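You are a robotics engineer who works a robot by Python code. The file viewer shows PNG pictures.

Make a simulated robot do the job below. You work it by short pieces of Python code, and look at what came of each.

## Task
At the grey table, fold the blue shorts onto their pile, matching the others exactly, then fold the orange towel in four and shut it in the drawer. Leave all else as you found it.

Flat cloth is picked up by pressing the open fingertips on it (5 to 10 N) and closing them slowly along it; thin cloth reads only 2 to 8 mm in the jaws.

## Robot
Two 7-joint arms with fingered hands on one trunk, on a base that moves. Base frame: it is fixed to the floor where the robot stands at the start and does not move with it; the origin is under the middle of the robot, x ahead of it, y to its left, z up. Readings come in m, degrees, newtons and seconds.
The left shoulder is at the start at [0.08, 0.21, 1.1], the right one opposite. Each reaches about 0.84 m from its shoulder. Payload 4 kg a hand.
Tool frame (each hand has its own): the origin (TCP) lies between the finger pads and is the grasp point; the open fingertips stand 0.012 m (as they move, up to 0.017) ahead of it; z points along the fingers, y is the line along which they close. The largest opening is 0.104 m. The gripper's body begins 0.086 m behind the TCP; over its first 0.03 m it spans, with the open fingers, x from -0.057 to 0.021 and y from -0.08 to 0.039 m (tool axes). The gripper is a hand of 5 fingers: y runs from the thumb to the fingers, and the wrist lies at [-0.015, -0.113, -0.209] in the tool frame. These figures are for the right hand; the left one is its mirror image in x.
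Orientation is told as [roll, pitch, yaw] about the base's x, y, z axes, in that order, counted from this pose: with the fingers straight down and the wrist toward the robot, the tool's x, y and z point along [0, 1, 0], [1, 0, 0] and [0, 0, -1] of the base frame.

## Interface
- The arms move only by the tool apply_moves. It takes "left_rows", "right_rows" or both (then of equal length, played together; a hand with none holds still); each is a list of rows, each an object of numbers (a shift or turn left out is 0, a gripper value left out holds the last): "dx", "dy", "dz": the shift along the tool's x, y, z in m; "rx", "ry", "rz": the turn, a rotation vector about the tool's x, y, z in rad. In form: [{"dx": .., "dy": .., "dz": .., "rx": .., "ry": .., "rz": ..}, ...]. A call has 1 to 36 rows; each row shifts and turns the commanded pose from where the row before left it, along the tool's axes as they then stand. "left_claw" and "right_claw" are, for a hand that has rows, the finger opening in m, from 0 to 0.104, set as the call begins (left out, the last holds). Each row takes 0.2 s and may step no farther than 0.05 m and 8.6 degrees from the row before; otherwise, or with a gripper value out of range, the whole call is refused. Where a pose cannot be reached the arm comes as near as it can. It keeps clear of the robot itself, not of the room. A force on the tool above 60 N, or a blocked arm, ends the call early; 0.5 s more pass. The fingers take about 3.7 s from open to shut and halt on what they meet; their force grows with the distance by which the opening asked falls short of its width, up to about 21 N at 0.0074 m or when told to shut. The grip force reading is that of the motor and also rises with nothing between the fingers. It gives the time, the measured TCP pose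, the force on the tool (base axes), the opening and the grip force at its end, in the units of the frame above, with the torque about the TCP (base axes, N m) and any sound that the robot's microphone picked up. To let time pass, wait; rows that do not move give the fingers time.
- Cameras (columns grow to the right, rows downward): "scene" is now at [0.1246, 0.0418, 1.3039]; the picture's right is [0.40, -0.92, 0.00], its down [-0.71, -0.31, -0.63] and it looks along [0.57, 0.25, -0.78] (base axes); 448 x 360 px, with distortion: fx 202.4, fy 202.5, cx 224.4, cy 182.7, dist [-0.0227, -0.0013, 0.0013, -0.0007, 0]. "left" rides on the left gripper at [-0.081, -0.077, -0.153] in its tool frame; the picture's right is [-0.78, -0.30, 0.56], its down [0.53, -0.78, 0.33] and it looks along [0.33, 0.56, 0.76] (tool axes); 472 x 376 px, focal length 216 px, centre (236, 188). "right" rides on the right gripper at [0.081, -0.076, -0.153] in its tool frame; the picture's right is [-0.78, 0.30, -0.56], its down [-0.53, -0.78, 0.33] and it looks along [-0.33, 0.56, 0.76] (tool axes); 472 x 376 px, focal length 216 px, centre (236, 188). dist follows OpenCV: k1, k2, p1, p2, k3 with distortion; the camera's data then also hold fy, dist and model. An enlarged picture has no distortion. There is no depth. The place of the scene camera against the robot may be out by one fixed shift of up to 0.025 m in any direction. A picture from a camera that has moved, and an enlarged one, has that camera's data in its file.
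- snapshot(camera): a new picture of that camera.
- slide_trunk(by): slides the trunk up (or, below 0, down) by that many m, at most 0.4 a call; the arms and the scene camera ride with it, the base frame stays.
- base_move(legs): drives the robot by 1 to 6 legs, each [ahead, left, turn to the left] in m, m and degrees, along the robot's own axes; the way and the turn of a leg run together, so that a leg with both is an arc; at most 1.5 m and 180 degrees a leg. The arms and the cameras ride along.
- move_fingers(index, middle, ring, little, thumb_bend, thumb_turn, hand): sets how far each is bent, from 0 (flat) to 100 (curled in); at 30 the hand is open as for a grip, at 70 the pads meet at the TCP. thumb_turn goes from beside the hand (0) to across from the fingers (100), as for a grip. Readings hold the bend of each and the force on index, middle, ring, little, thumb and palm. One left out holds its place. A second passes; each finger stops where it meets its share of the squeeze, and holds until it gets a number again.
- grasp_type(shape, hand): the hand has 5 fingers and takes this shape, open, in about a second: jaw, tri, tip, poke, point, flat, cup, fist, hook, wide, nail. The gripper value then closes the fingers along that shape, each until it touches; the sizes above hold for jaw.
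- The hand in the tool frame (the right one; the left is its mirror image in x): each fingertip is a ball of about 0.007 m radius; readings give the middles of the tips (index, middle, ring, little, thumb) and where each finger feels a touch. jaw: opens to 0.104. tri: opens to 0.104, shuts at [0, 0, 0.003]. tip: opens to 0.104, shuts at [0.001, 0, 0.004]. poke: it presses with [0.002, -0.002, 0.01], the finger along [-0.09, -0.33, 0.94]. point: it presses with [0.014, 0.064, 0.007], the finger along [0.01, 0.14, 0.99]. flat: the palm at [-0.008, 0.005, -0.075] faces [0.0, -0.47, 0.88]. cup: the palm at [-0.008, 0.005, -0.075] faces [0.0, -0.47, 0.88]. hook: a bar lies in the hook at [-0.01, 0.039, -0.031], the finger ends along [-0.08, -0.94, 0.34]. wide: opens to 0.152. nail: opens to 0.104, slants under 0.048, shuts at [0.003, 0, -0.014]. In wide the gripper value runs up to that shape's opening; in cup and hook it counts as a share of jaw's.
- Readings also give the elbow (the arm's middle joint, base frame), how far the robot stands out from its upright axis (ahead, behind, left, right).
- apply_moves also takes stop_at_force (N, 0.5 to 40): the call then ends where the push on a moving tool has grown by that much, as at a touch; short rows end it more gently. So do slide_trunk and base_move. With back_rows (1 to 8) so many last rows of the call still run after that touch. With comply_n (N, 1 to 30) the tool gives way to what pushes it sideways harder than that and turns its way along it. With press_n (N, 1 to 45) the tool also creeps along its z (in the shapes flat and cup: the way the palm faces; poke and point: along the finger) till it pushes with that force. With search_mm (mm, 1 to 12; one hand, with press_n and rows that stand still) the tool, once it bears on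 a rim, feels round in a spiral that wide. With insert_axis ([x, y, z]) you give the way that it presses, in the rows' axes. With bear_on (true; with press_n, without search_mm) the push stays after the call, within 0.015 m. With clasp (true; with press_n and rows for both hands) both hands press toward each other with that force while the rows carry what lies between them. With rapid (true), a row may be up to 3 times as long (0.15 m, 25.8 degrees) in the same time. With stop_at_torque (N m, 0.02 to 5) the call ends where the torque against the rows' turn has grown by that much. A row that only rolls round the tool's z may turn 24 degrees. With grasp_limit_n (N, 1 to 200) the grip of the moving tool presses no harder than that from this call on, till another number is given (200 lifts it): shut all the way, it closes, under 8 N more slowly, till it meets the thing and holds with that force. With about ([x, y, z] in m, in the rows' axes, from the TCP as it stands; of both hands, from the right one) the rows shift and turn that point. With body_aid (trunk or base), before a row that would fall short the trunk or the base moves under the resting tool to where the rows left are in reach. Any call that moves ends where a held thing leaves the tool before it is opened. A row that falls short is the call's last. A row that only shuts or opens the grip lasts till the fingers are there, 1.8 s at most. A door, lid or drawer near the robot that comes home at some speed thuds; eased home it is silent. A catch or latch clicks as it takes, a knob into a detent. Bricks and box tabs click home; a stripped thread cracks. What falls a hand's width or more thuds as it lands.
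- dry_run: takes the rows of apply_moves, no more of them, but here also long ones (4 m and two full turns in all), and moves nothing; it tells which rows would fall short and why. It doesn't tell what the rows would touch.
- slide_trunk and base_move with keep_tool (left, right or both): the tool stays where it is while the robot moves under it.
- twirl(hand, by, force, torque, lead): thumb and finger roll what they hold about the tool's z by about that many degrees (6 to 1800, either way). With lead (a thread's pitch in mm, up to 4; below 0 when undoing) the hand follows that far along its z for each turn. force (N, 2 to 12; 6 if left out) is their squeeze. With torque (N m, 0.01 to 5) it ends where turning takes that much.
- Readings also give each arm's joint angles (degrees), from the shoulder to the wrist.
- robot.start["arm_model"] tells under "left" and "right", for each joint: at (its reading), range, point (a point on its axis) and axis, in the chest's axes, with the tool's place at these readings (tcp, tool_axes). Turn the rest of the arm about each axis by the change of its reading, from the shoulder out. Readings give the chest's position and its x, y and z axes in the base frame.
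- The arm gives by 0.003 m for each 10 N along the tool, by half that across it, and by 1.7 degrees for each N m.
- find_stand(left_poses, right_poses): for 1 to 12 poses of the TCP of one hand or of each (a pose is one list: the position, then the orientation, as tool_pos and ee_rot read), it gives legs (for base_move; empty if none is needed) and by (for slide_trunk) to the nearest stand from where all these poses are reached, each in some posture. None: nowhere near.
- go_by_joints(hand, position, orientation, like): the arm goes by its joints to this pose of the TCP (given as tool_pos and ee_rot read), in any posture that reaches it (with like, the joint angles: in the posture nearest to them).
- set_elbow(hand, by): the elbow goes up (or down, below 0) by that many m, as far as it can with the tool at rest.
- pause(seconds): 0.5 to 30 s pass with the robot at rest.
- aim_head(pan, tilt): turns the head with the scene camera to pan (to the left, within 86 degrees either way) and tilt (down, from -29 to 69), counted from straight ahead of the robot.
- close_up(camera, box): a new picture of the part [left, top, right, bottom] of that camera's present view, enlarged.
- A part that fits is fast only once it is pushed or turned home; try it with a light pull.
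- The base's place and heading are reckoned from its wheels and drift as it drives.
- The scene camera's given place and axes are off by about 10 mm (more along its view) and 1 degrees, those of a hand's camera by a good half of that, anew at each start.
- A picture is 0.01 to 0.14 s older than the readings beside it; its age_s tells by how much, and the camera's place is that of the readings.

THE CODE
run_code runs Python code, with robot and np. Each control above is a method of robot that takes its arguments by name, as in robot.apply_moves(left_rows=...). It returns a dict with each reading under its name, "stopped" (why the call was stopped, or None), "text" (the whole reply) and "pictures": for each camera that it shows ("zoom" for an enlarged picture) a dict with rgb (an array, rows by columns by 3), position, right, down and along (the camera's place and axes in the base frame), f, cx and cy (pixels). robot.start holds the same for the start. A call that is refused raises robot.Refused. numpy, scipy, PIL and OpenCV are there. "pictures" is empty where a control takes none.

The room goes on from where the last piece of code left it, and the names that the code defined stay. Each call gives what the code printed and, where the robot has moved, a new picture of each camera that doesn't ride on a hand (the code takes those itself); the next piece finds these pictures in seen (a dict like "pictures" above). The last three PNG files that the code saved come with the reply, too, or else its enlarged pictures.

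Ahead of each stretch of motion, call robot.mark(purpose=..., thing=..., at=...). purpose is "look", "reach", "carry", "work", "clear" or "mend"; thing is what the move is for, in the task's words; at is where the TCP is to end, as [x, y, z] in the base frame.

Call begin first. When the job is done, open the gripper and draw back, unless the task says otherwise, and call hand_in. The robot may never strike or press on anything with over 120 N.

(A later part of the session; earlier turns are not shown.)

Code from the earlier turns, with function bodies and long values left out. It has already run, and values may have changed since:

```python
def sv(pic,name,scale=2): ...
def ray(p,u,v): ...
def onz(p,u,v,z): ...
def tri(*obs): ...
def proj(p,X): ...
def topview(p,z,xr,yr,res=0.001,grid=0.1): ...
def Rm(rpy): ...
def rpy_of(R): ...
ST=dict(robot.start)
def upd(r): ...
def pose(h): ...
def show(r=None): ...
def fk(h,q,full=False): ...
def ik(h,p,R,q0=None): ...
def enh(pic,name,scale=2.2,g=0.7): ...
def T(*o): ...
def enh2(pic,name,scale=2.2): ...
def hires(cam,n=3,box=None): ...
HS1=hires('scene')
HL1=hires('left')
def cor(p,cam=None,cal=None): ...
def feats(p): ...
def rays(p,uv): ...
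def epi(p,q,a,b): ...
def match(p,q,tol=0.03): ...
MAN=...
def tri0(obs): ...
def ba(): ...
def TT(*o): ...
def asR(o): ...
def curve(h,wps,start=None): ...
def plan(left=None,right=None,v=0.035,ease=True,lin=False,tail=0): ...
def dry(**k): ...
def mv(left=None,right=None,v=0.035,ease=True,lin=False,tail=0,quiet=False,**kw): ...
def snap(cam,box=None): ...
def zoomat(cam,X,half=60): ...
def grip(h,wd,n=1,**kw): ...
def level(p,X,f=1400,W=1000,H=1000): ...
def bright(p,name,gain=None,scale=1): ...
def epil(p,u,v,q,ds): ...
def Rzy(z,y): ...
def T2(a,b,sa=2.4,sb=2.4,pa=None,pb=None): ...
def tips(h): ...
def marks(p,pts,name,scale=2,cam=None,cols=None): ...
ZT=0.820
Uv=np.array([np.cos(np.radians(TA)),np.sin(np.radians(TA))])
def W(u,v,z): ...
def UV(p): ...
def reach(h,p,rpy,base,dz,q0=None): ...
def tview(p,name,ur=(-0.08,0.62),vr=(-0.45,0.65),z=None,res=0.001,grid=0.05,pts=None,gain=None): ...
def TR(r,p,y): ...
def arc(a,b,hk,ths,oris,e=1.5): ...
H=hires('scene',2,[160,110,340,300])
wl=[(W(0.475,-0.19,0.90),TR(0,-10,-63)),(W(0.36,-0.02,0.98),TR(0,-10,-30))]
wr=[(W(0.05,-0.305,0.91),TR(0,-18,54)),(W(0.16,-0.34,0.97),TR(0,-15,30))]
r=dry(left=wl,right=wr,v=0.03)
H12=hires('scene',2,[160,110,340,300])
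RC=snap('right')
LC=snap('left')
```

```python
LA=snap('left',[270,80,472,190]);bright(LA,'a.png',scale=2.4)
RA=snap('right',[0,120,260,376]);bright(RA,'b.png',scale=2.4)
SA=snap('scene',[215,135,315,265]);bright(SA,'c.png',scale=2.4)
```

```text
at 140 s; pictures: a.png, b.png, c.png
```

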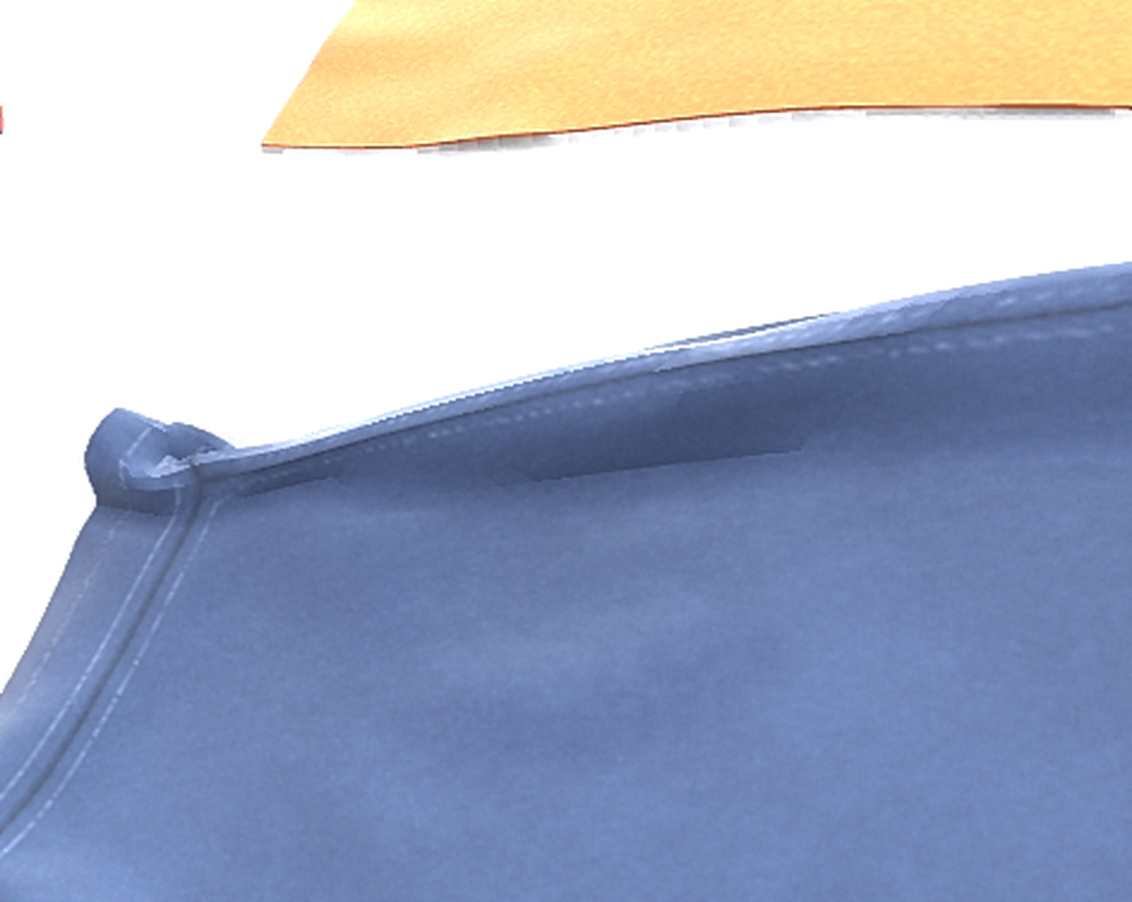

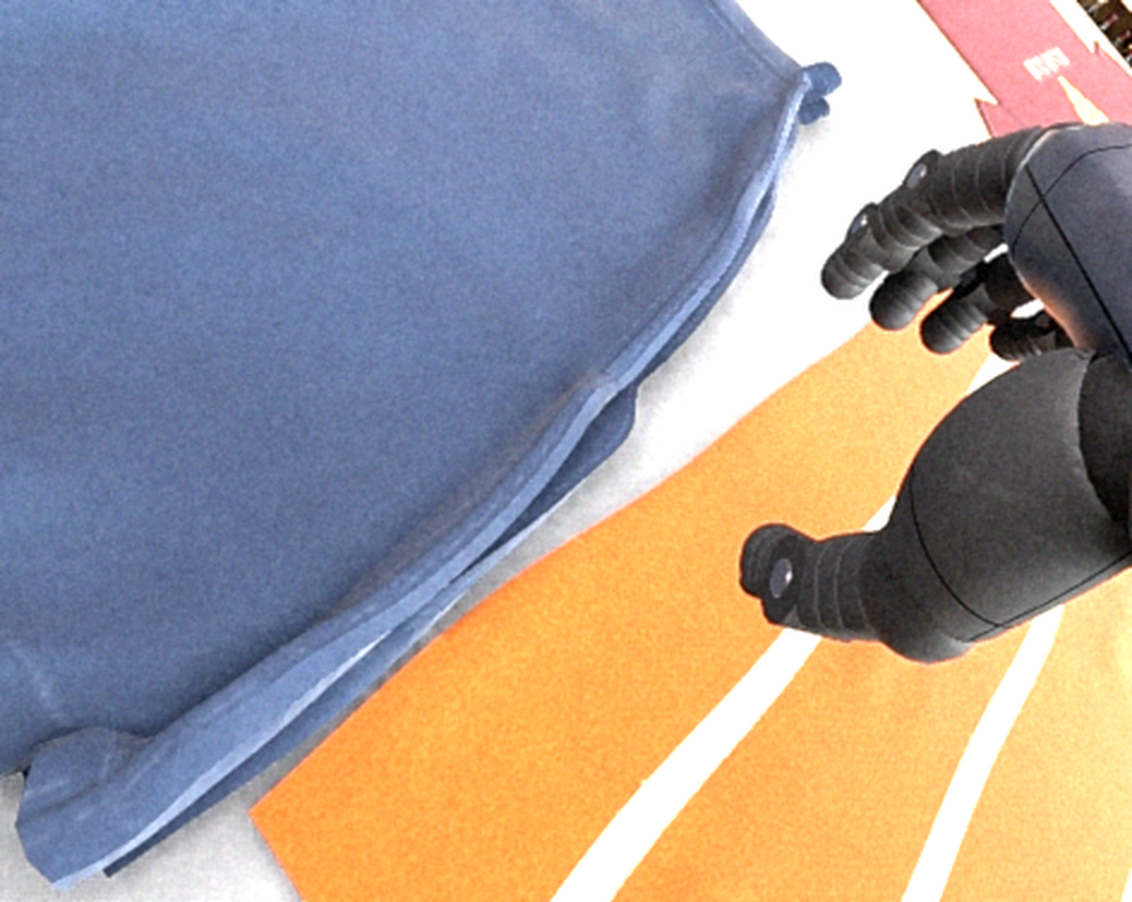

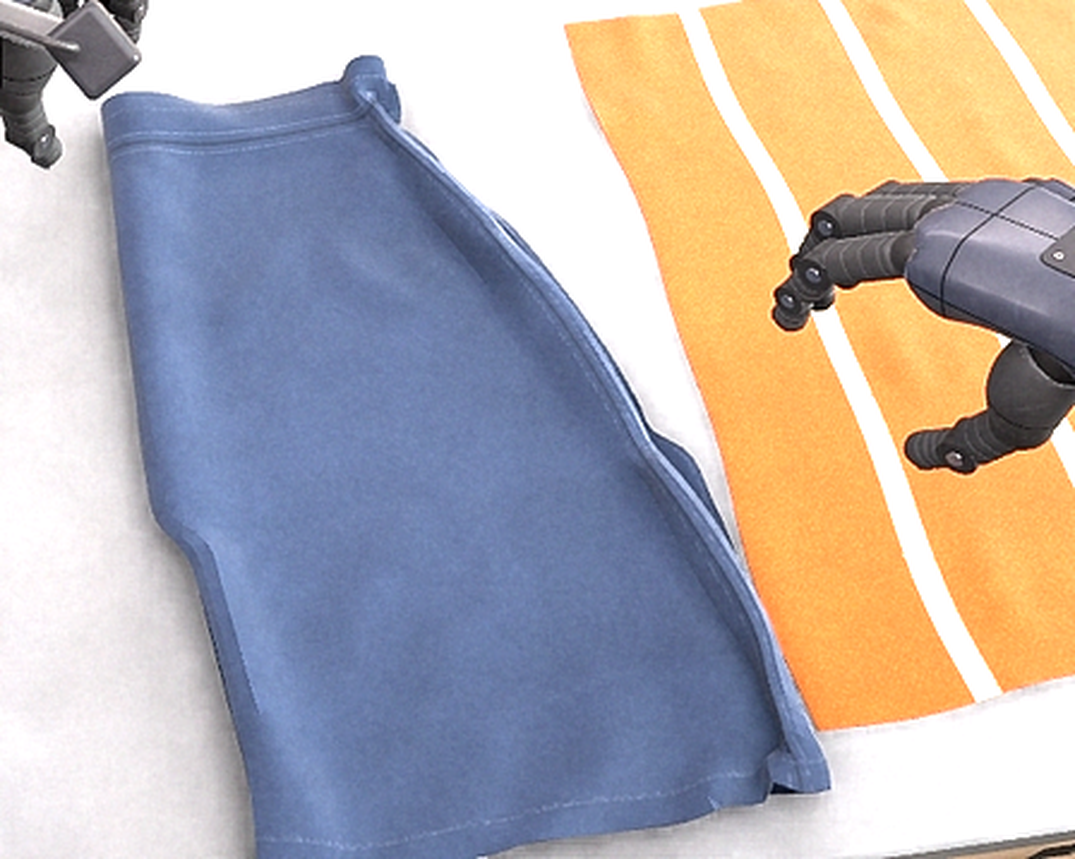

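```python
oL=TR(-5,0,-6);oR=TR(5,0,10)
wl=[(W(0.24,-0.06,0.91),oL),(W(0.218,-0.068,0.86),oL)]
wr=[(W(0.22,-0.275,0.91),oR),(W(0.225,-0.260,0.86),oR)]
r=dry(left=wl,right=wr,v=0.03)
robot.mark(purpose='reach',thing='blue shorts',at=list(W(0.218,-0.068,0.84)))
mv(left=wl,right=wr,v=0.03,left_claw=0.07,right_claw=0.07)
for h,n in(('left','a.png'),('right','b.png')):
    t=tips(h);print([UV(x) for x in t]);t[:,2]=0.83;marks(snap(h),t[[0,1,2,4]],n)
```

```text
9 every row is in reach
left fingertips at the last pose, as now bent (base frame): [[0.767, 0.695, 0.857], [0.767, 0.712, 0.855], [0.767, 0.729, 0.858], [0.77, 0.745, 0.869], [0.692, 0.702, 0.857]]
right fingertips at the last pose, as now bent (base frame): [[0.787, 0.527, 0.856], [0.792, 0.511, 0.856], [0.797, 0.494, 0.857], [0.803, 0.48, 0.868], [0.717, 0.502, 0.857]]
stopped: None t 142.6
left [0.7298, 0.7012, 0.8602] [-5.1, -0.3, -0.6] F [1.8, 2.3, -0.3] w 0.0703 g 0.3 q [50.8, 34.9, -99.7, 109.8, 1.0, -84.3, 72.4] el [0.539, 1.018, 0.995]
right [0.7529, 0.5113, 0.8602] [5.2, 0.1, 15.1] F [-1.0, -1.9, 0.4] w 0.0685 g 0.0 q [9.7, 18.9, -21.5, 92.0, 21.6, -74.9, -14.2] el [0.374, 0.453, 0.949]
base [0.283, 0.7158, -14.5] chest [0.2826, 0.7156, 1.2392]
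[array([ 0.2597, -0.0792,  0.8569]), array([ 0.261 , -0.0626,  0.8557]), array([ 0.2635, -0.0454,  0.8574]), array([ 0.2654, -0.0305,  0.8691]), array([ 0.1754, -0.0648,  0.8573])]
[array([ 0.2649, -0.2455,  0.8571]), array([ 0.2666, -0.2632,  0.8567]), array([ 0.2696, -0.2799,  0.8571]), array([ 0.2738, -0.2945,  0.8697]), array([ 0.1816, -0.2676,  0.8582])]
at 143 s; pictures: scene, a.png, b.png
```

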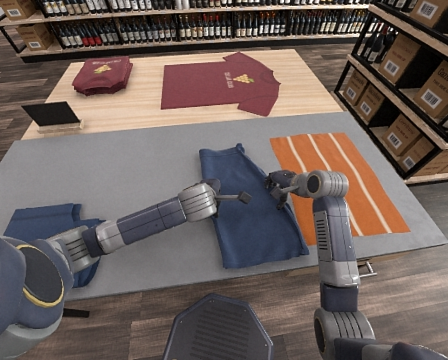

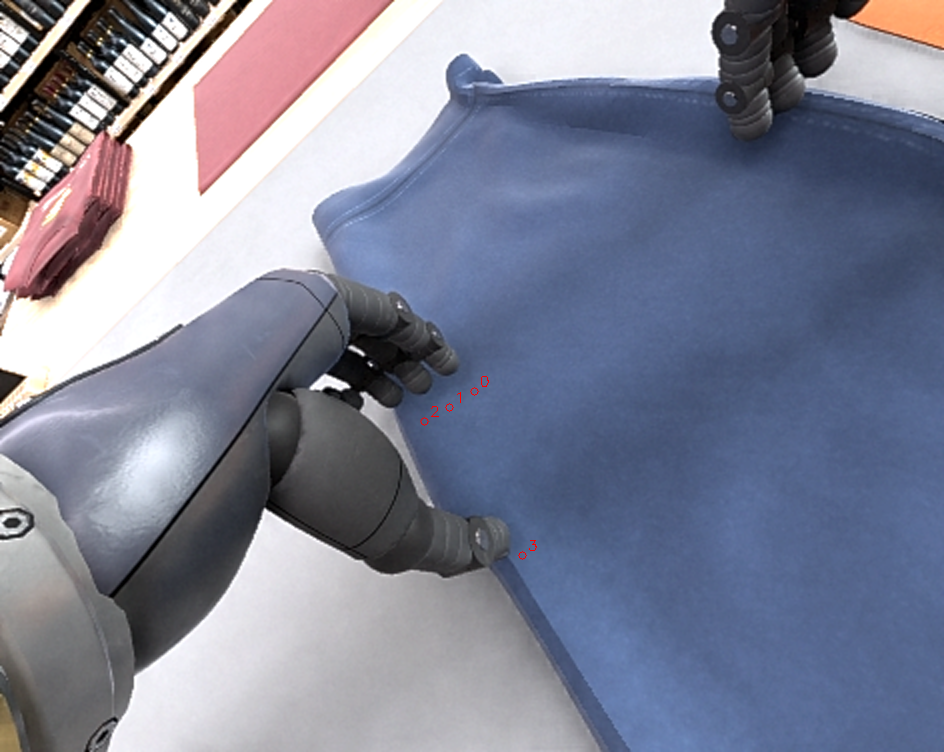

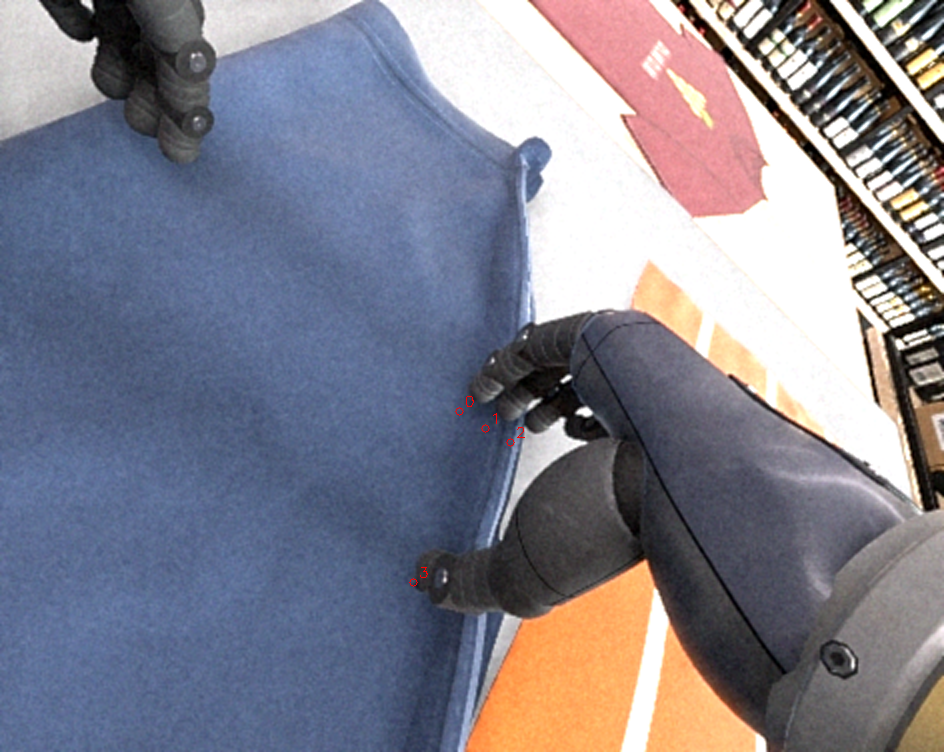

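```python
r=mv(left=[(W(0.218,-0.068,0.840),oL)],right=[(W(0.225,-0.260,0.840),oR)],v=0.012,stop_at_force=8,quiet=True)
r=upd(robot.apply_moves(left_rows=[{'dx':0.}]*6,right_rows=[{'dx':0.}]*6,press_n=9));show(r)
r=grip('both',0.0,8,press_n=9);show(r);print(ST['left_bend'],ST['right_bend'])
bright(snap('left'),'a.png',scale=2);bright(snap('right'),'b.png',scale=2)
```

```text
stopped: None t 145.6
left [0.7293, 0.7013, 0.8352] [-4.9, -0.6, -0.7] F [0.5, 2.9, 9.4] w 0.0703 g 0.1 q [53.3, 33.3, -103.5, 106.3, -1.7, -79.8, 73.5] el [0.529, 1.02, 0.991]
right [0.7544, 0.5111, 0.8366] [4.5, -0.6, 14.9] F [-0.1, -4.0, 9.3] w 0.0686 g 0.1 q [9.5, 17.0, -21.6, 89.0, 20.8, -69.8, -15.8] el [0.366, 0.457, 0.947]
base [0.283, 0.7158, -14.5] chest [0.2802, 0.7158, 1.2394]
stopped: None t 151.1
left [0.7302, 0.702, 0.8359] [-5.2, 0.0, -0.6] F [2.7, 1.6, 9.0] w 0.0077 g 20.6 q [53.2, 33.3, -102.8, 106.3, -0.9, -79.9, 73.0] el [0.529, 1.02, 0.991]
right [0.7539, 0.5129, 0.8365] [4.7, 0.1, 15.1] F [0.1, -0.6, 8.5] w 0.0006 g 21.3 q [9.4, 17.4, -21.7, 88.8, 20.9, -70.5, -15.6] el [0.367, 0.457, 0.948]
base [0.283, 0.7158, -14.5] chest [0.2808, 0.7164, 1.2393]
[67.0, 69.0, 70.0, 45.0, 66.0, 100.0] [71.0, 72.0, 72.0, 45.0, 59.0, 100.0]
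at 151 s; pictures: scene, a.png, b.png
```

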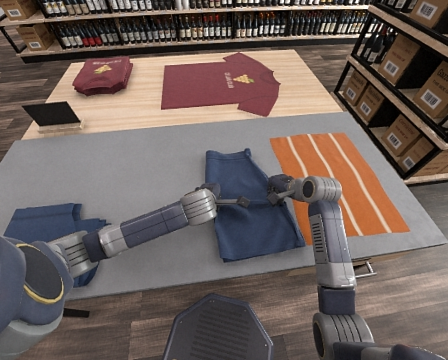

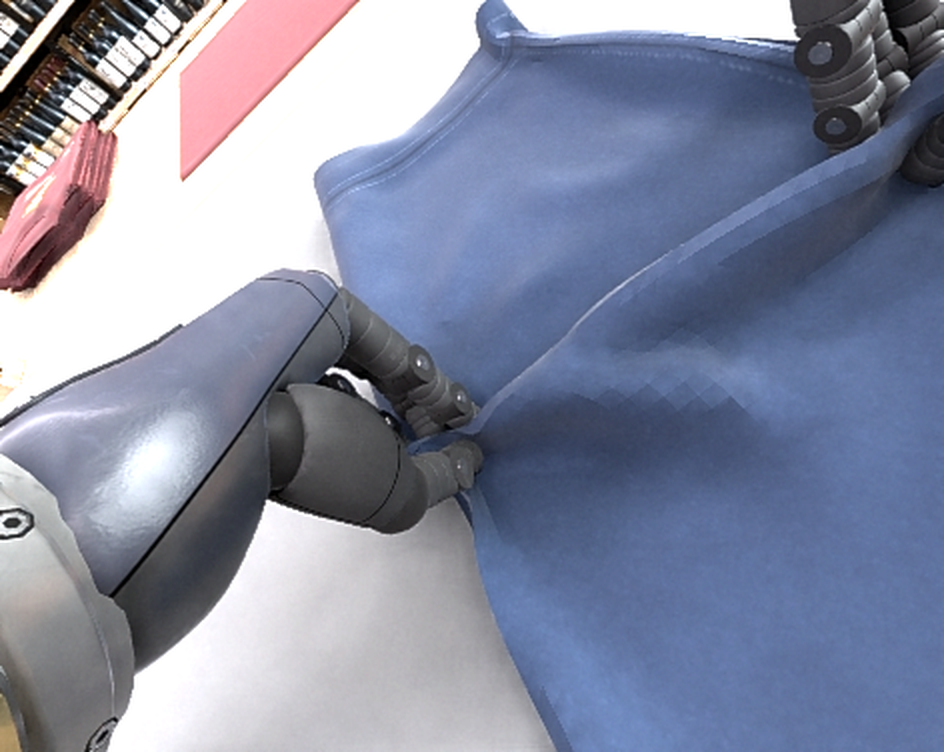

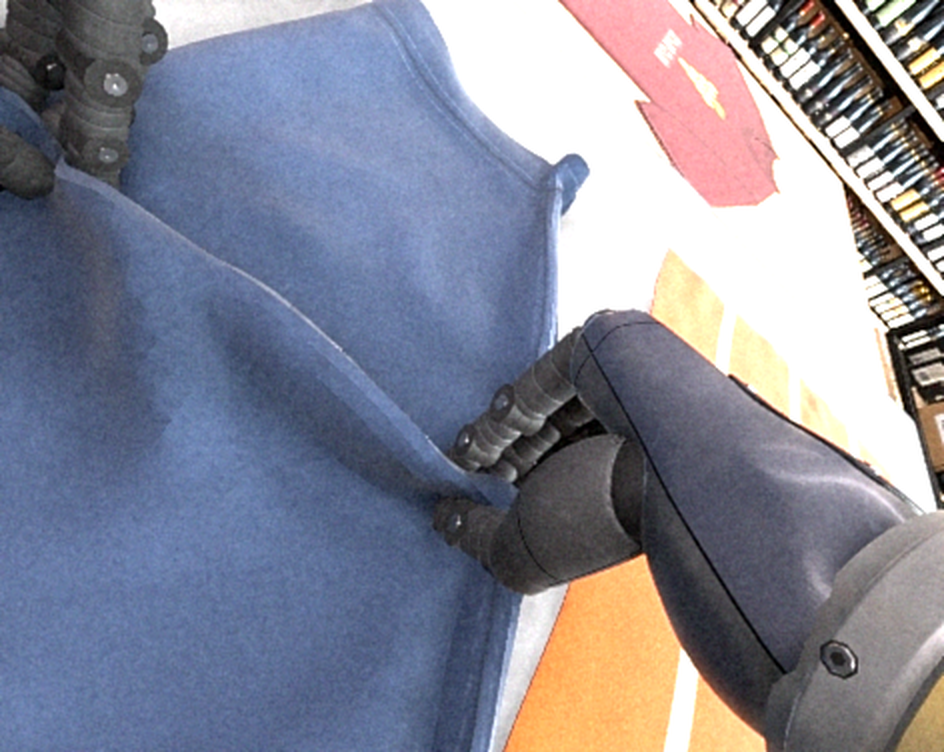

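```python
robot.mark(purpose='carry',thing='blue shorts',at=list(W(0.23,-0.068,1.16)))
r=mv(left=[(W(0.218,-0.067,0.93),TR(-5,-5,-6))],right=[(W(0.225,-0.261,0.93),TR(5,-5,10))],v=0.02)
bright(snap('left'),'a.png',scale=2);bright(snap('right'),'b.png',scale=2)
bright(snap('scene',[180,130,330,290]),'c.png',scale=2.2)
```

```text
stopped: None t 152.9
left [0.7277, 0.7018, 0.9259] [-4.9, -4.5, -0.9] F [1.4, 0.5, -2.1] w 0.0073 g 21.2 q [44.7, 37.4, -91.6, 118.6, 1.0, -94.9, 70.3] el [0.558, 1.008, 1.001]
right [0.7533, 0.5094, 0.9259] [5.1, -4.6, 15.3] F [-0.9, -0.1, 0.0] w 0.0013 g 21.1 q [10.0, 21.7, -19.9, 100.6, 23.7, -81.5, -12.2] el [0.387, 0.448, 0.953]
base [0.283, 0.7158, -14.5] chest [0.2829, 0.7154, 1.2386]
at 153 s; pictures: scene, a.png, b.png, c.png
```

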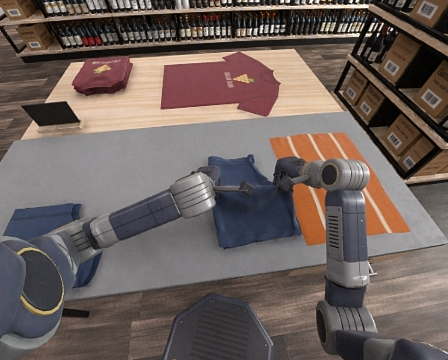

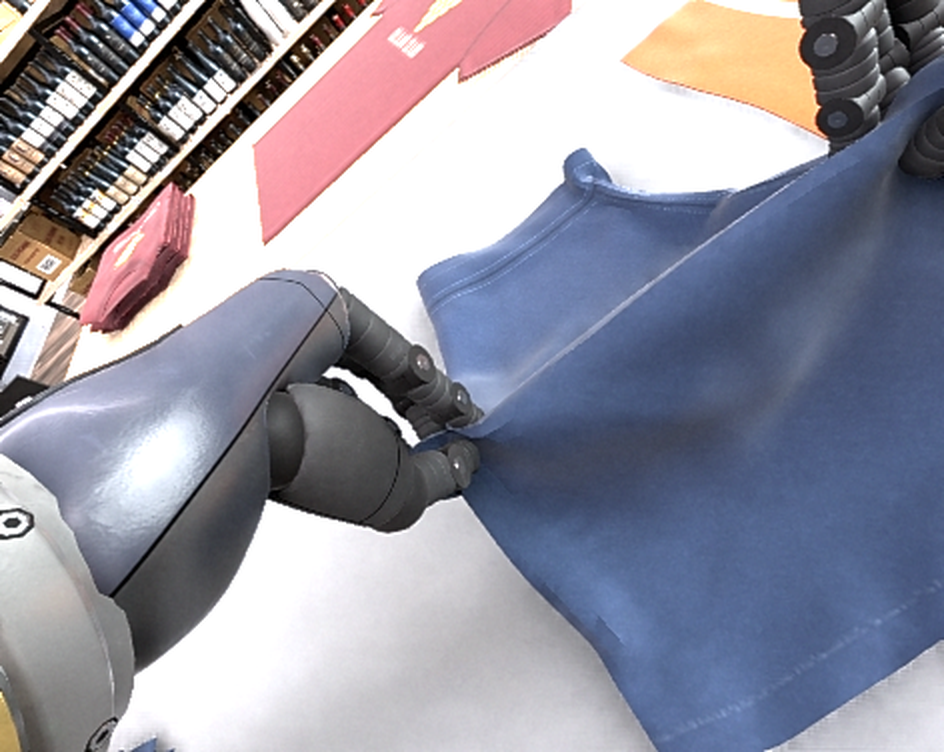

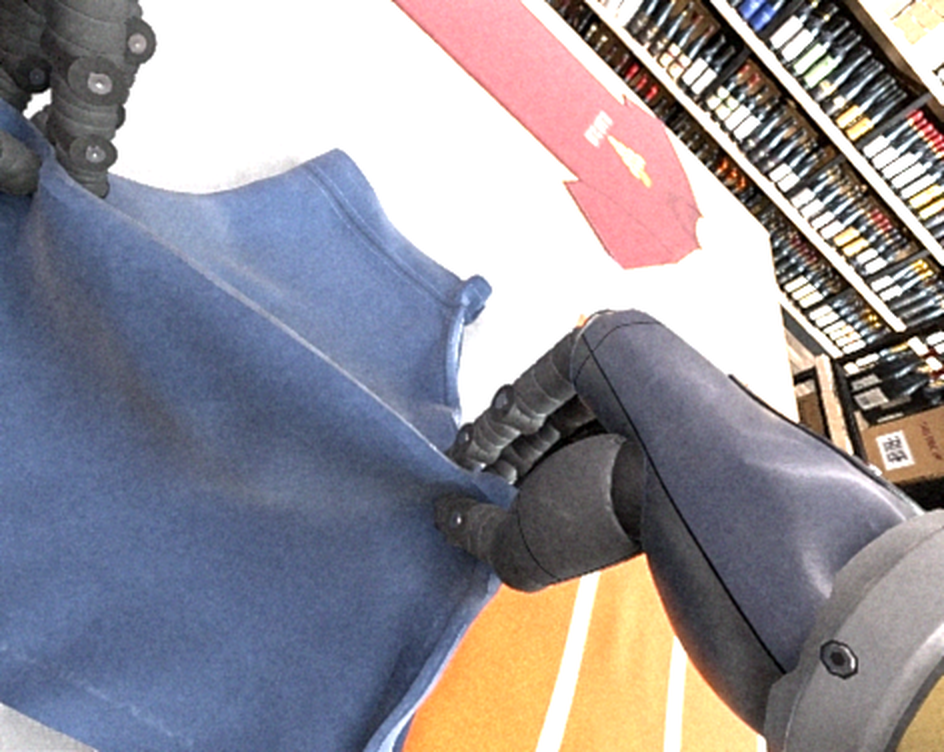

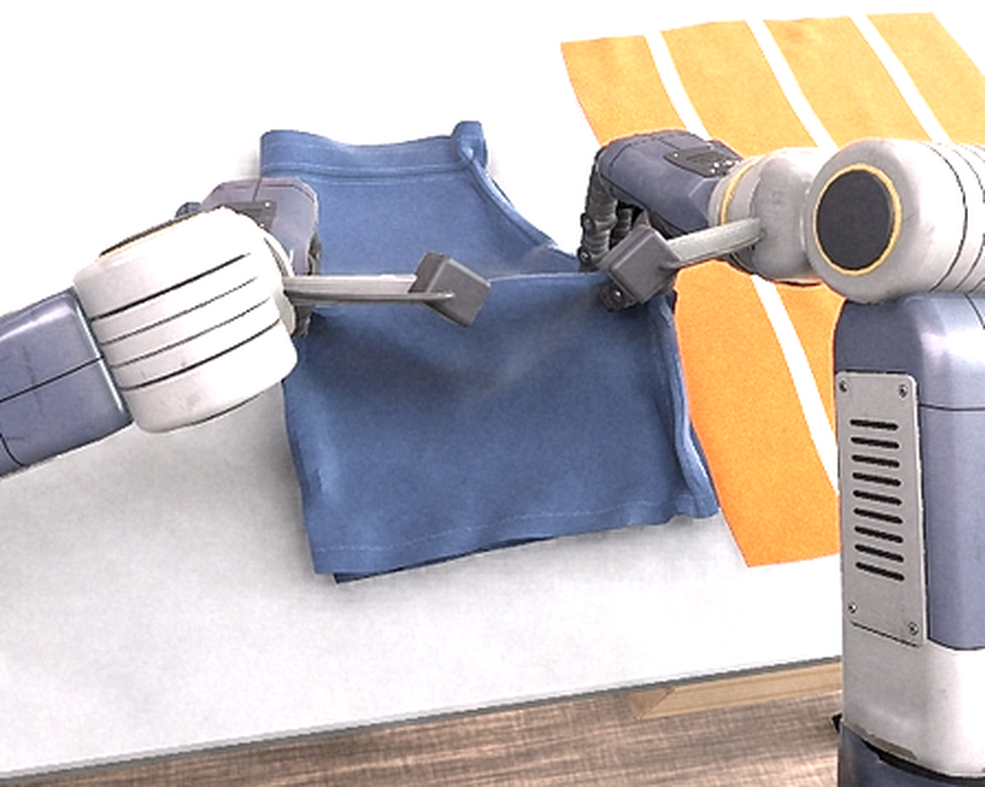

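```python
def B(x,y,z):
    bx,by,h=ST['robot x, y, heading'];c,s=np.cos(np.radians(h)),np.sin(np.radians(h));return np.array([bx+c*x-s*y,by+s*x+c*y,z])
def BR(r,p,y): return [r,p,y+ST['robot x, y, heading'][2]]
wl=[(W(0.225,-0.067,1.08),TR(-5,-22,-7)),(B(0.54,0.097,1.17),BR(-5,-35,-6))]
wr=[(W(0.228,-0.261,1.08),TR(5,-22,8)),(B(0.54,-0.097,1.17),BR(5,-35,8))]
r=dry(left=wl,right=wr,v=0.03)
robot.mark(purpose='carry',thing='blue shorts',at=list(W(0.14,0.54,1.17)))
r=mv(left=wl,right=wr,v=0.03)
r=upd(robot.base_move(legs=[[-0.25,0.42,19.7]]));show(r)
print(UV(ST['robot x, y, heading'][:2]+[0]),UV(pose('left')[0]),UV(pose('right')[0]))
bright(snap('left'),'a.png',scale=2);bright(snap('right'),'b.png',scale=2)
H13=hires('scene',2,[130,60,400,300]);bright(H13,'c.png',scale=1.3)
```

```text
12 every row is in reach
left fingertips at the last pose, as now bent (base frame): [[0.833, 0.664, 1.171], [0.842, 0.681, 1.175], [0.844, 0.699, 1.17], [0.871, 0.706, 1.201], [0.823, 0.677, 1.165]]
right fingertips at the last pose, as now bent (base frame): [[0.782, 0.493, 1.167], [0.78, 0.473, 1.166], [0.778, 0.458, 1.167], [0.804, 0.439, 1.2], [0.766, 0.488, 1.156]]
stopped: None t 156.0
left [0.8297, 0.6746, 1.1705] [-4.8, -35.4, -20.8] F [0.2, 0.0, -2.8] w 0.0072 g 21.0 q [37.7, 61.6, -61.3, 121.1, 18.0, -79.3, 49.1] el [0.642, 1.017, 1.089]
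right [0.78, 0.4863, 1.1697] [5.3, -35.5, -6.7] F [-0.8, 3.5, -1.7] w 0.0008 g 21.0 q [3.7, 38.2, -17.0, 121.3, 5.4, -84.8, 13.3] el [0.465, 0.434, 0.992]
base [0.283, 0.7158, -14.5] chest [0.2833, 0.7155, 1.2396]
stopped: None t 159.3
left [0.6063, 1.2982, 1.1705] [-4.9, -35.5, -1.1] F [0.5, 0.8, -0.6] w 0.0072 g 20.3 q [37.7, 61.5, -61.3, 121.2, 17.9, -79.3, 49.1] el [0.314, 1.557, 1.088]
right [0.6234, 1.1038, 1.1699] [5.3, -35.5, 13.0] F [-0.2, 1.7, -0.4] w 0.0008 g 20.2 q [3.7, 38.1, -16.9, 121.3, 5.5, -84.7, 13.2] el [0.344, 0.948, 0.992]
base [0.0774, 1.1541, 5.3] chest [0.0783, 1.1527, 1.2396]
[-0.3902  0.4413  0.    ] [0.1496 0.5369 1.1705] [0.149  0.3417 1.1699]
at 160 s; pictures: scene, a.png, b.png, c.png
```

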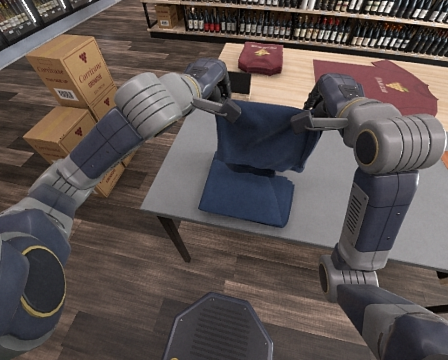

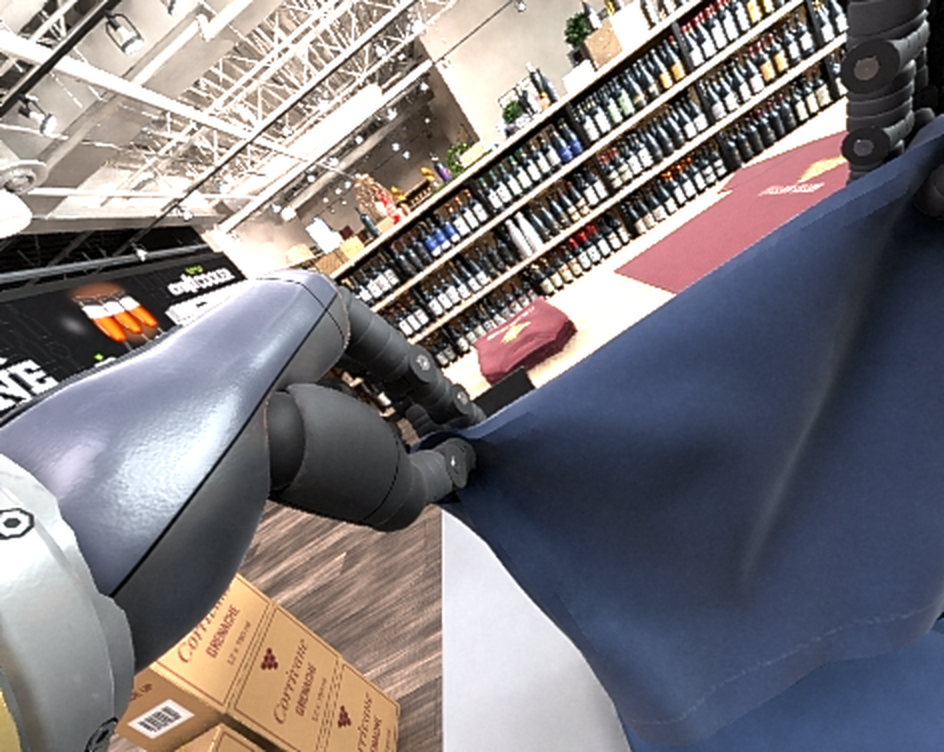

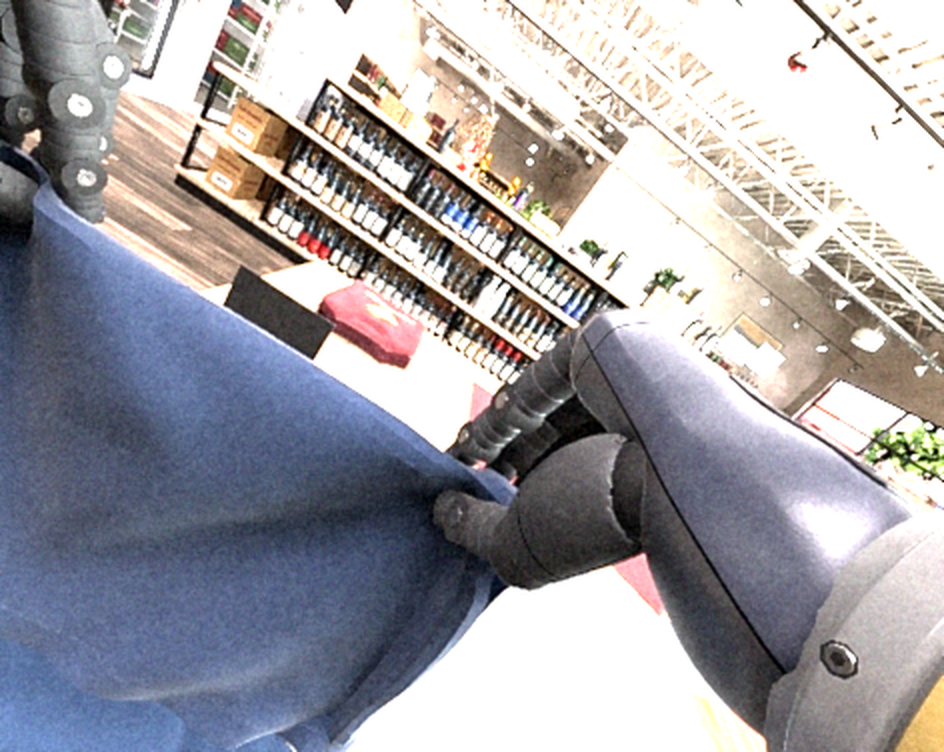

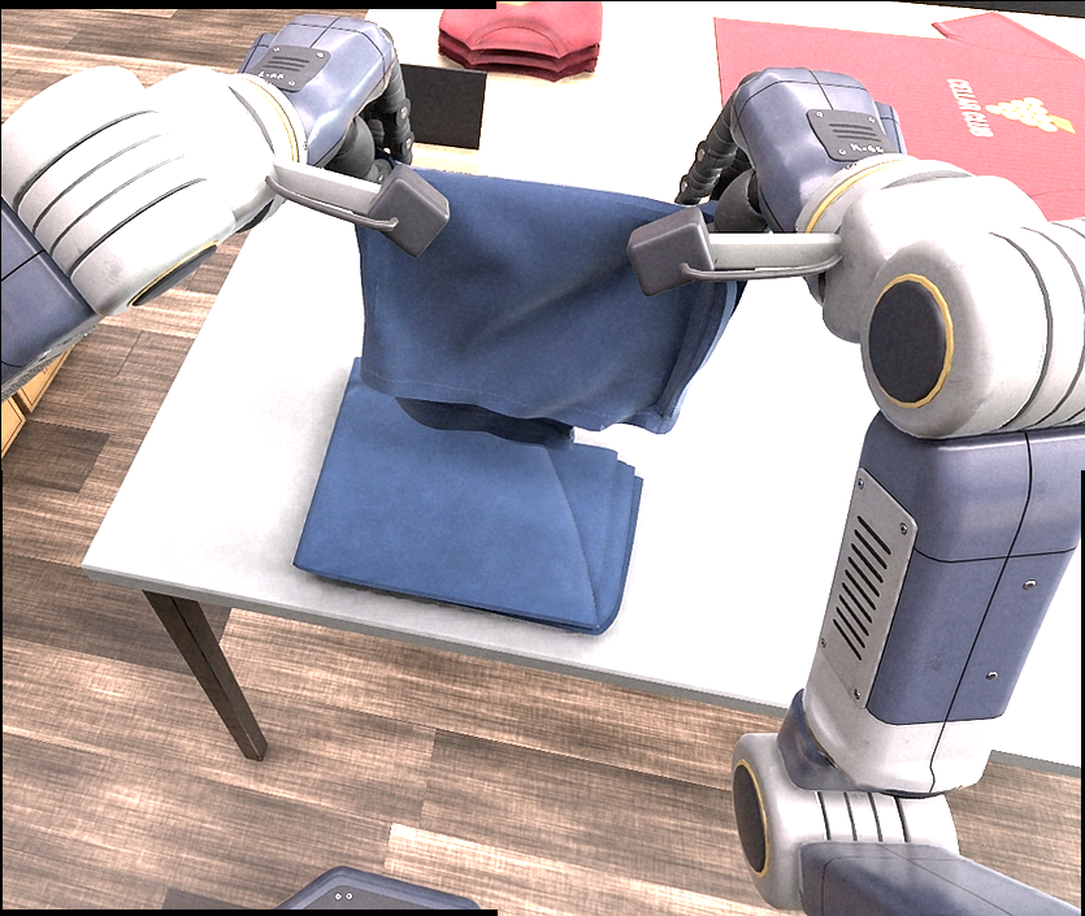

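```python
c=cor(H13);k=1.3
for n,(u,v,z) in dict(NL=(294,565,0.862),NR=(597,627,0.858),FL=(355,358,0.858),hem1=(617,449,0.8505),hem4=(643,477,0.831),tc=(82,566,ZT),te=(785,707,ZT)).items(): print(n,UV(onz(c,u/k,v/k,z)))
for n,(u,v) in dict(hemL=(363,385),hemR=(668,432),waistL=(397,401),waistR=(572,435)).items():
    o,d=ray(c,u/k,v/k)
    print(n,[UV(o+d*s) for s in [((uu-UV(o)[0])/(d[:2]@Uv)) for uu in (0.13,0.15,0.17,0.19)]])
print([UV(x) for x in tips('left')],[UV(x) for x in tips('right')])
```

```text
NL [0.0123 0.5898 0.862 ]
NR [0.0138 0.3259 0.858 ]
FL [0.2723 0.6008 0.858 ]
hem1 [0.2144 0.316  0.8505]
hem4 [0.2003 0.2849 0.831 ]
tc [-0.0118  0.7959  0.82  ]
te [-0.0052  0.161   0.82  ]
hemL [array([0.13  , 0.5528, 0.9782]), array([0.15  , 0.5585, 0.9555]), array([0.17  , 0.5641, 0.9328]), array([0.19  , 0.5698, 0.9101])]
hemR [array([0.13  , 0.3057, 0.9829]), array([0.15  , 0.299 , 0.9604]), array([0.17  , 0.2923, 0.9379]), array([0.19  , 0.2857, 0.9155])]
waistL [array([0.13  , 0.5236, 0.9653]), array([0.15  , 0.5278, 0.9419]), array([0.17  , 0.532 , 0.9186]), array([0.19  , 0.5363, 0.8952])]
waistR [array([0.13  , 0.3759, 0.9598]), array([0.15  , 0.3728, 0.9362]), array([0.17  , 0.3696, 0.9126]), array([0.19  , 0.3664, 0.8889])]
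[array([0.1552, 0.5271, 1.1703]), array([0.162 , 0.5459, 1.1751]), array([0.1569, 0.5635, 1.1692]), array([0.182 , 0.577 , 1.2008]), array([0.1448, 0.5382, 1.1657])] [array([0.149 , 0.3486, 1.1681]), array([0.1545, 0.33  , 1.1657]), array([0.1536, 0.3141, 1.1665]), array([0.1836, 0.3013, 1.2001]), array([0.1354, 0.3408, 1.1567])]
at 160 s; pictures: none, as the robot has not moved
```

```python
def pair(u,z,p,vl=0.555,wd=0.194,sk=0.0,dzr=0): return (W(u-sk/2,vl,z),TR(-5,p,-6)),(W(u+sk/2,vl-wd,z+dzr),TR(5,p,8))
seq=[pair(0.27,1.16,-35,0.56),pair(0.33,1.10,-35,0.565),pair(0.24,1.04,-40,0.562),pair(0.15,0.97,-48,0.558),pair(0.045,0.895,-58,0.555)]
r=dry(left=[s[0] for s in seq],right=[s[1] for s in seq],v=0.03)
robot.mark(purpose='carry',thing='blue shorts',at=list(seq[-1][0][0]))
r=mv(left=[s[0] for s in seq[:2]],right=[s[1] for s in seq[:2]],v=0.025,tail=2)
bright(snap('left'),'a.png',scale=2);bright(snap('right'),'b.png',scale=2)
H14=hires('scene',2,[170,90,340,250]);bright(H14,'c.png',scale=1.3)
```

```text
21 every row is in reach
left fingertips at the last pose, as now bent (base frame): [[0.507, 1.298, 0.897], [0.51, 1.317, 0.904], [0.506, 1.334, 0.896], [0.516, 1.35, 0.933], [0.498, 1.307, 0.888]]
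right fingertips at the last pose, as now bent (base frame): [[0.519, 1.12, 0.894], [0.526, 1.102, 0.892], [0.526, 1.086, 0.893], [0.543, 1.074, 0.934], [0.511, 1.112, 0.877]]
stopped: None t 163.8
left [0.7836, 1.3419, 1.1007] [-4.9, -34.9, -0.7] F [2.0, 0.6, -1.3] w 0.0068 g 20.7 q [30.1, 62.1, -60.3, 80.2, 19.5, -46.1, 39.0] el [0.339, 1.532, 1.091]
right [0.8013, 1.1489, 1.0998] [5.2, -34.9, 13.1] F [0.5, 1.8, -1.4] w 0.0008 g 20.7 q [-0.2, 47.8, -16.2, 77.7, 5.9, -51.7, 11.9] el [0.383, 0.964, 1.025]
base [0.0774, 1.1541, 5.2] chest [0.0798, 1.1523, 1.2403]
at 165 s; pictures: scene, a.png, b.png, c.png
```

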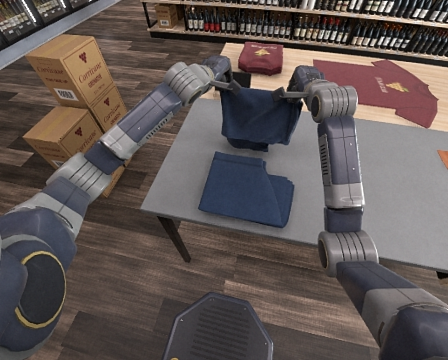

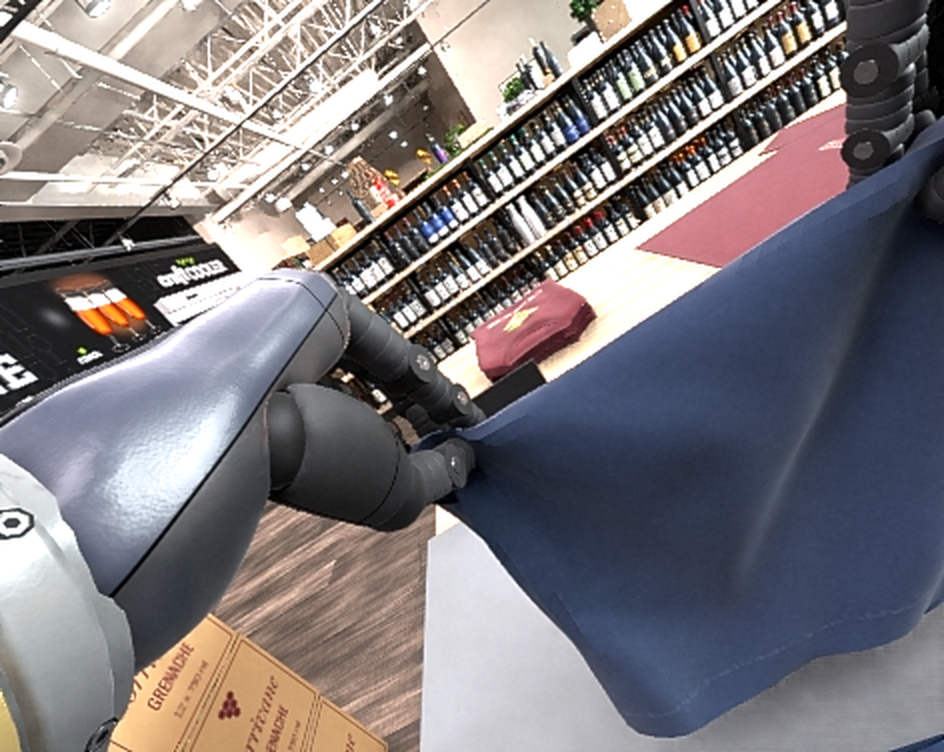

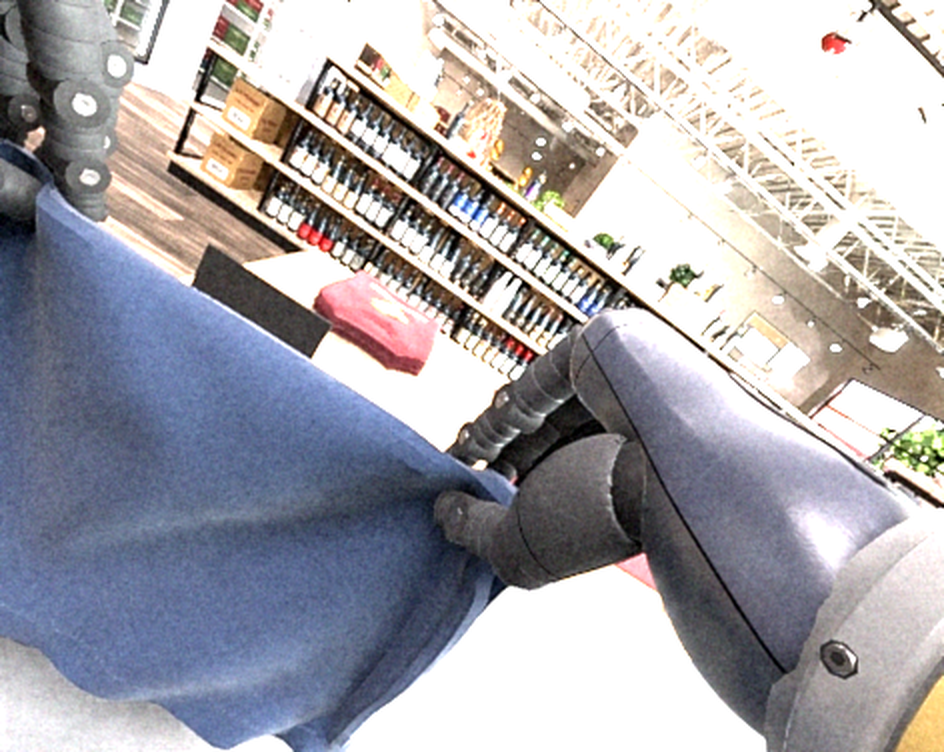

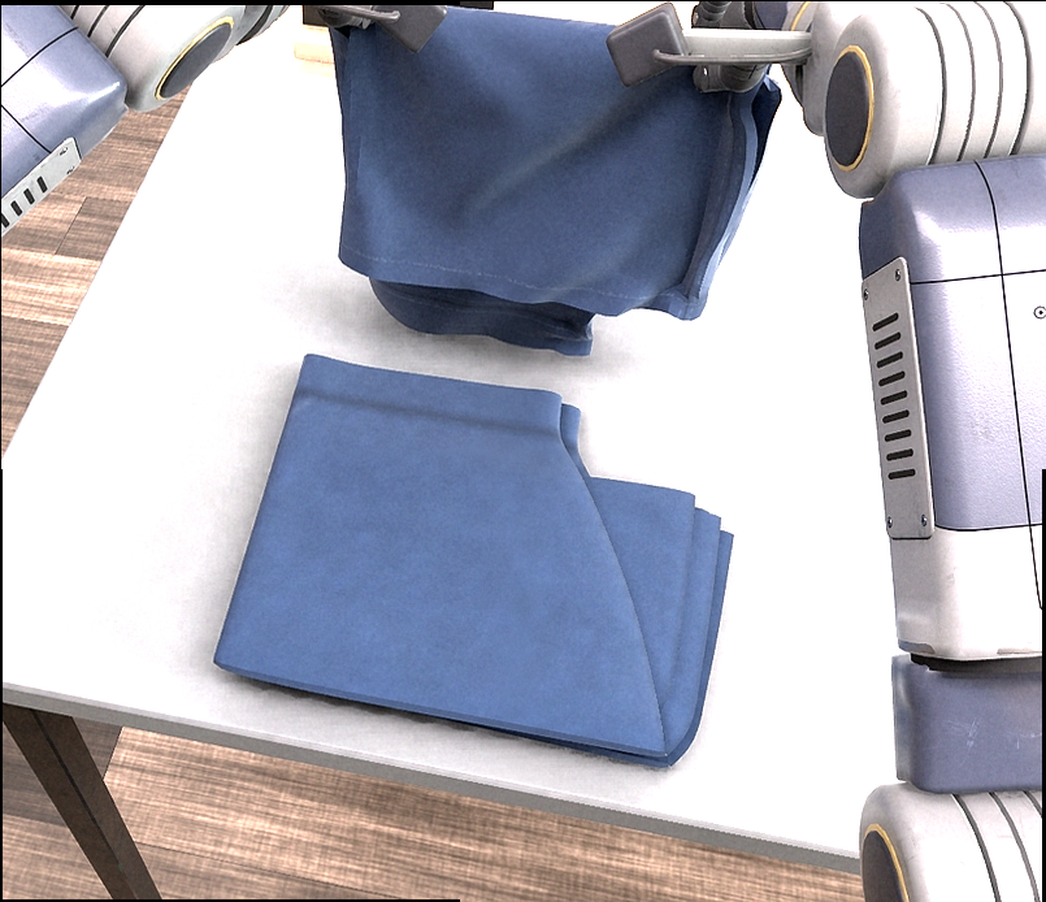

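```python
d=(pose('left')[0]+pose('right')[0])/2-(W(0.1496,0.5369,1.1705)+W(0.149,0.3417,1.1699))/2
c13=cor(H13);c13['position']=c13['position']+d;c14=cor(H14)
for n,a,b in [('hemL',(362,381),(340,259)),('hemR',(667,432),(700,318)),('waistR',(572,444),(591,355)),('waist bump',(432,427),(430,334))]:
    x=tri((c13,a[0]/k,a[1]/k),(c14,b[0]/k,b[1]/k));print(n,UV(x[0]),x[1])
for n,(u,v,z) in dict(NL=(214,661,0.862),NR=(664,750,0.858),FL=(306,354,0.858),FR=(561,393,0.858),hem1=(695,494,0.8505),hem2=(720,517,0.845)).items(): print(n,UV(onz(c14,u/k,v/k,z)))
print(UV(pose('left')[0]),UV(pose('right')[0]))
```

```text
hemL [0.2839 0.575  0.9433] [0.0011, 0.0011]
hemR [0.3113 0.3333 0.9136] [0.0015, 0.0015]
waistR [0.3662 0.3929 0.8113] [0.0003, 0.0003]
waist bump [0.3464 0.5225 0.8256] [0.0026, 0.0026]
NL [0.0135 0.5906 0.862 ]
NR [0.0169 0.3263 0.858 ]
FL [0.2737 0.6006 0.858 ]
FR [0.2761 0.4139 0.858 ]
hem1 [0.2115 0.3154 0.8505]
hem2 [0.2001 0.2971 0.845 ]
[0.3301 0.5643 1.1007] [0.3302 0.3705 1.0998]
at 165 s; pictures: none, as the robot has not moved
```

```python
seq=[pair(0.25,1.04,-40,0.565,sk=0.004),pair(0.155,0.97,-48,0.56,sk=0.004),pair(0.06,0.905,-57,0.556,sk=0.004)]
r=mv(left=[s[0] for s in seq],right=[s[1] for s in seq],v=0.02,tail=1)
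bright(snap('left'),'a.png',scale=2);bright(snap('right'),'b.png',scale=2)
H15=hires('scene',2,[170,120,340,270]);bright(H15,'c.png',scale=1.3)
```

```text
stopped: None t 171.2
left [0.5136, 1.3098, 0.9041] [-5.0, -56.9, -1.2] F [-0.1, 1.4, -0.1] w 0.0066 g 20.6 q [-30.3, -27.1, 8.9, 101.7, 34.5, 22.0, -26.5] el [-0.005, 1.43, 0.982]
right [0.5352, 1.1153, 0.9046] [5.0, -56.8, 13.1] F [0.0, 1.8, -0.2] w 0.0006 g 21.4 q [14.5, -26.6, -21.9, 100.1, -22.6, 19.0, 15.1] el [0.0241, 0.967, 0.98]
base [0.0774, 1.1541, 5.2] chest [0.0765, 1.1519, 1.2396]
at 171 s; pictures: scene, a.png, b.png, c.png
```

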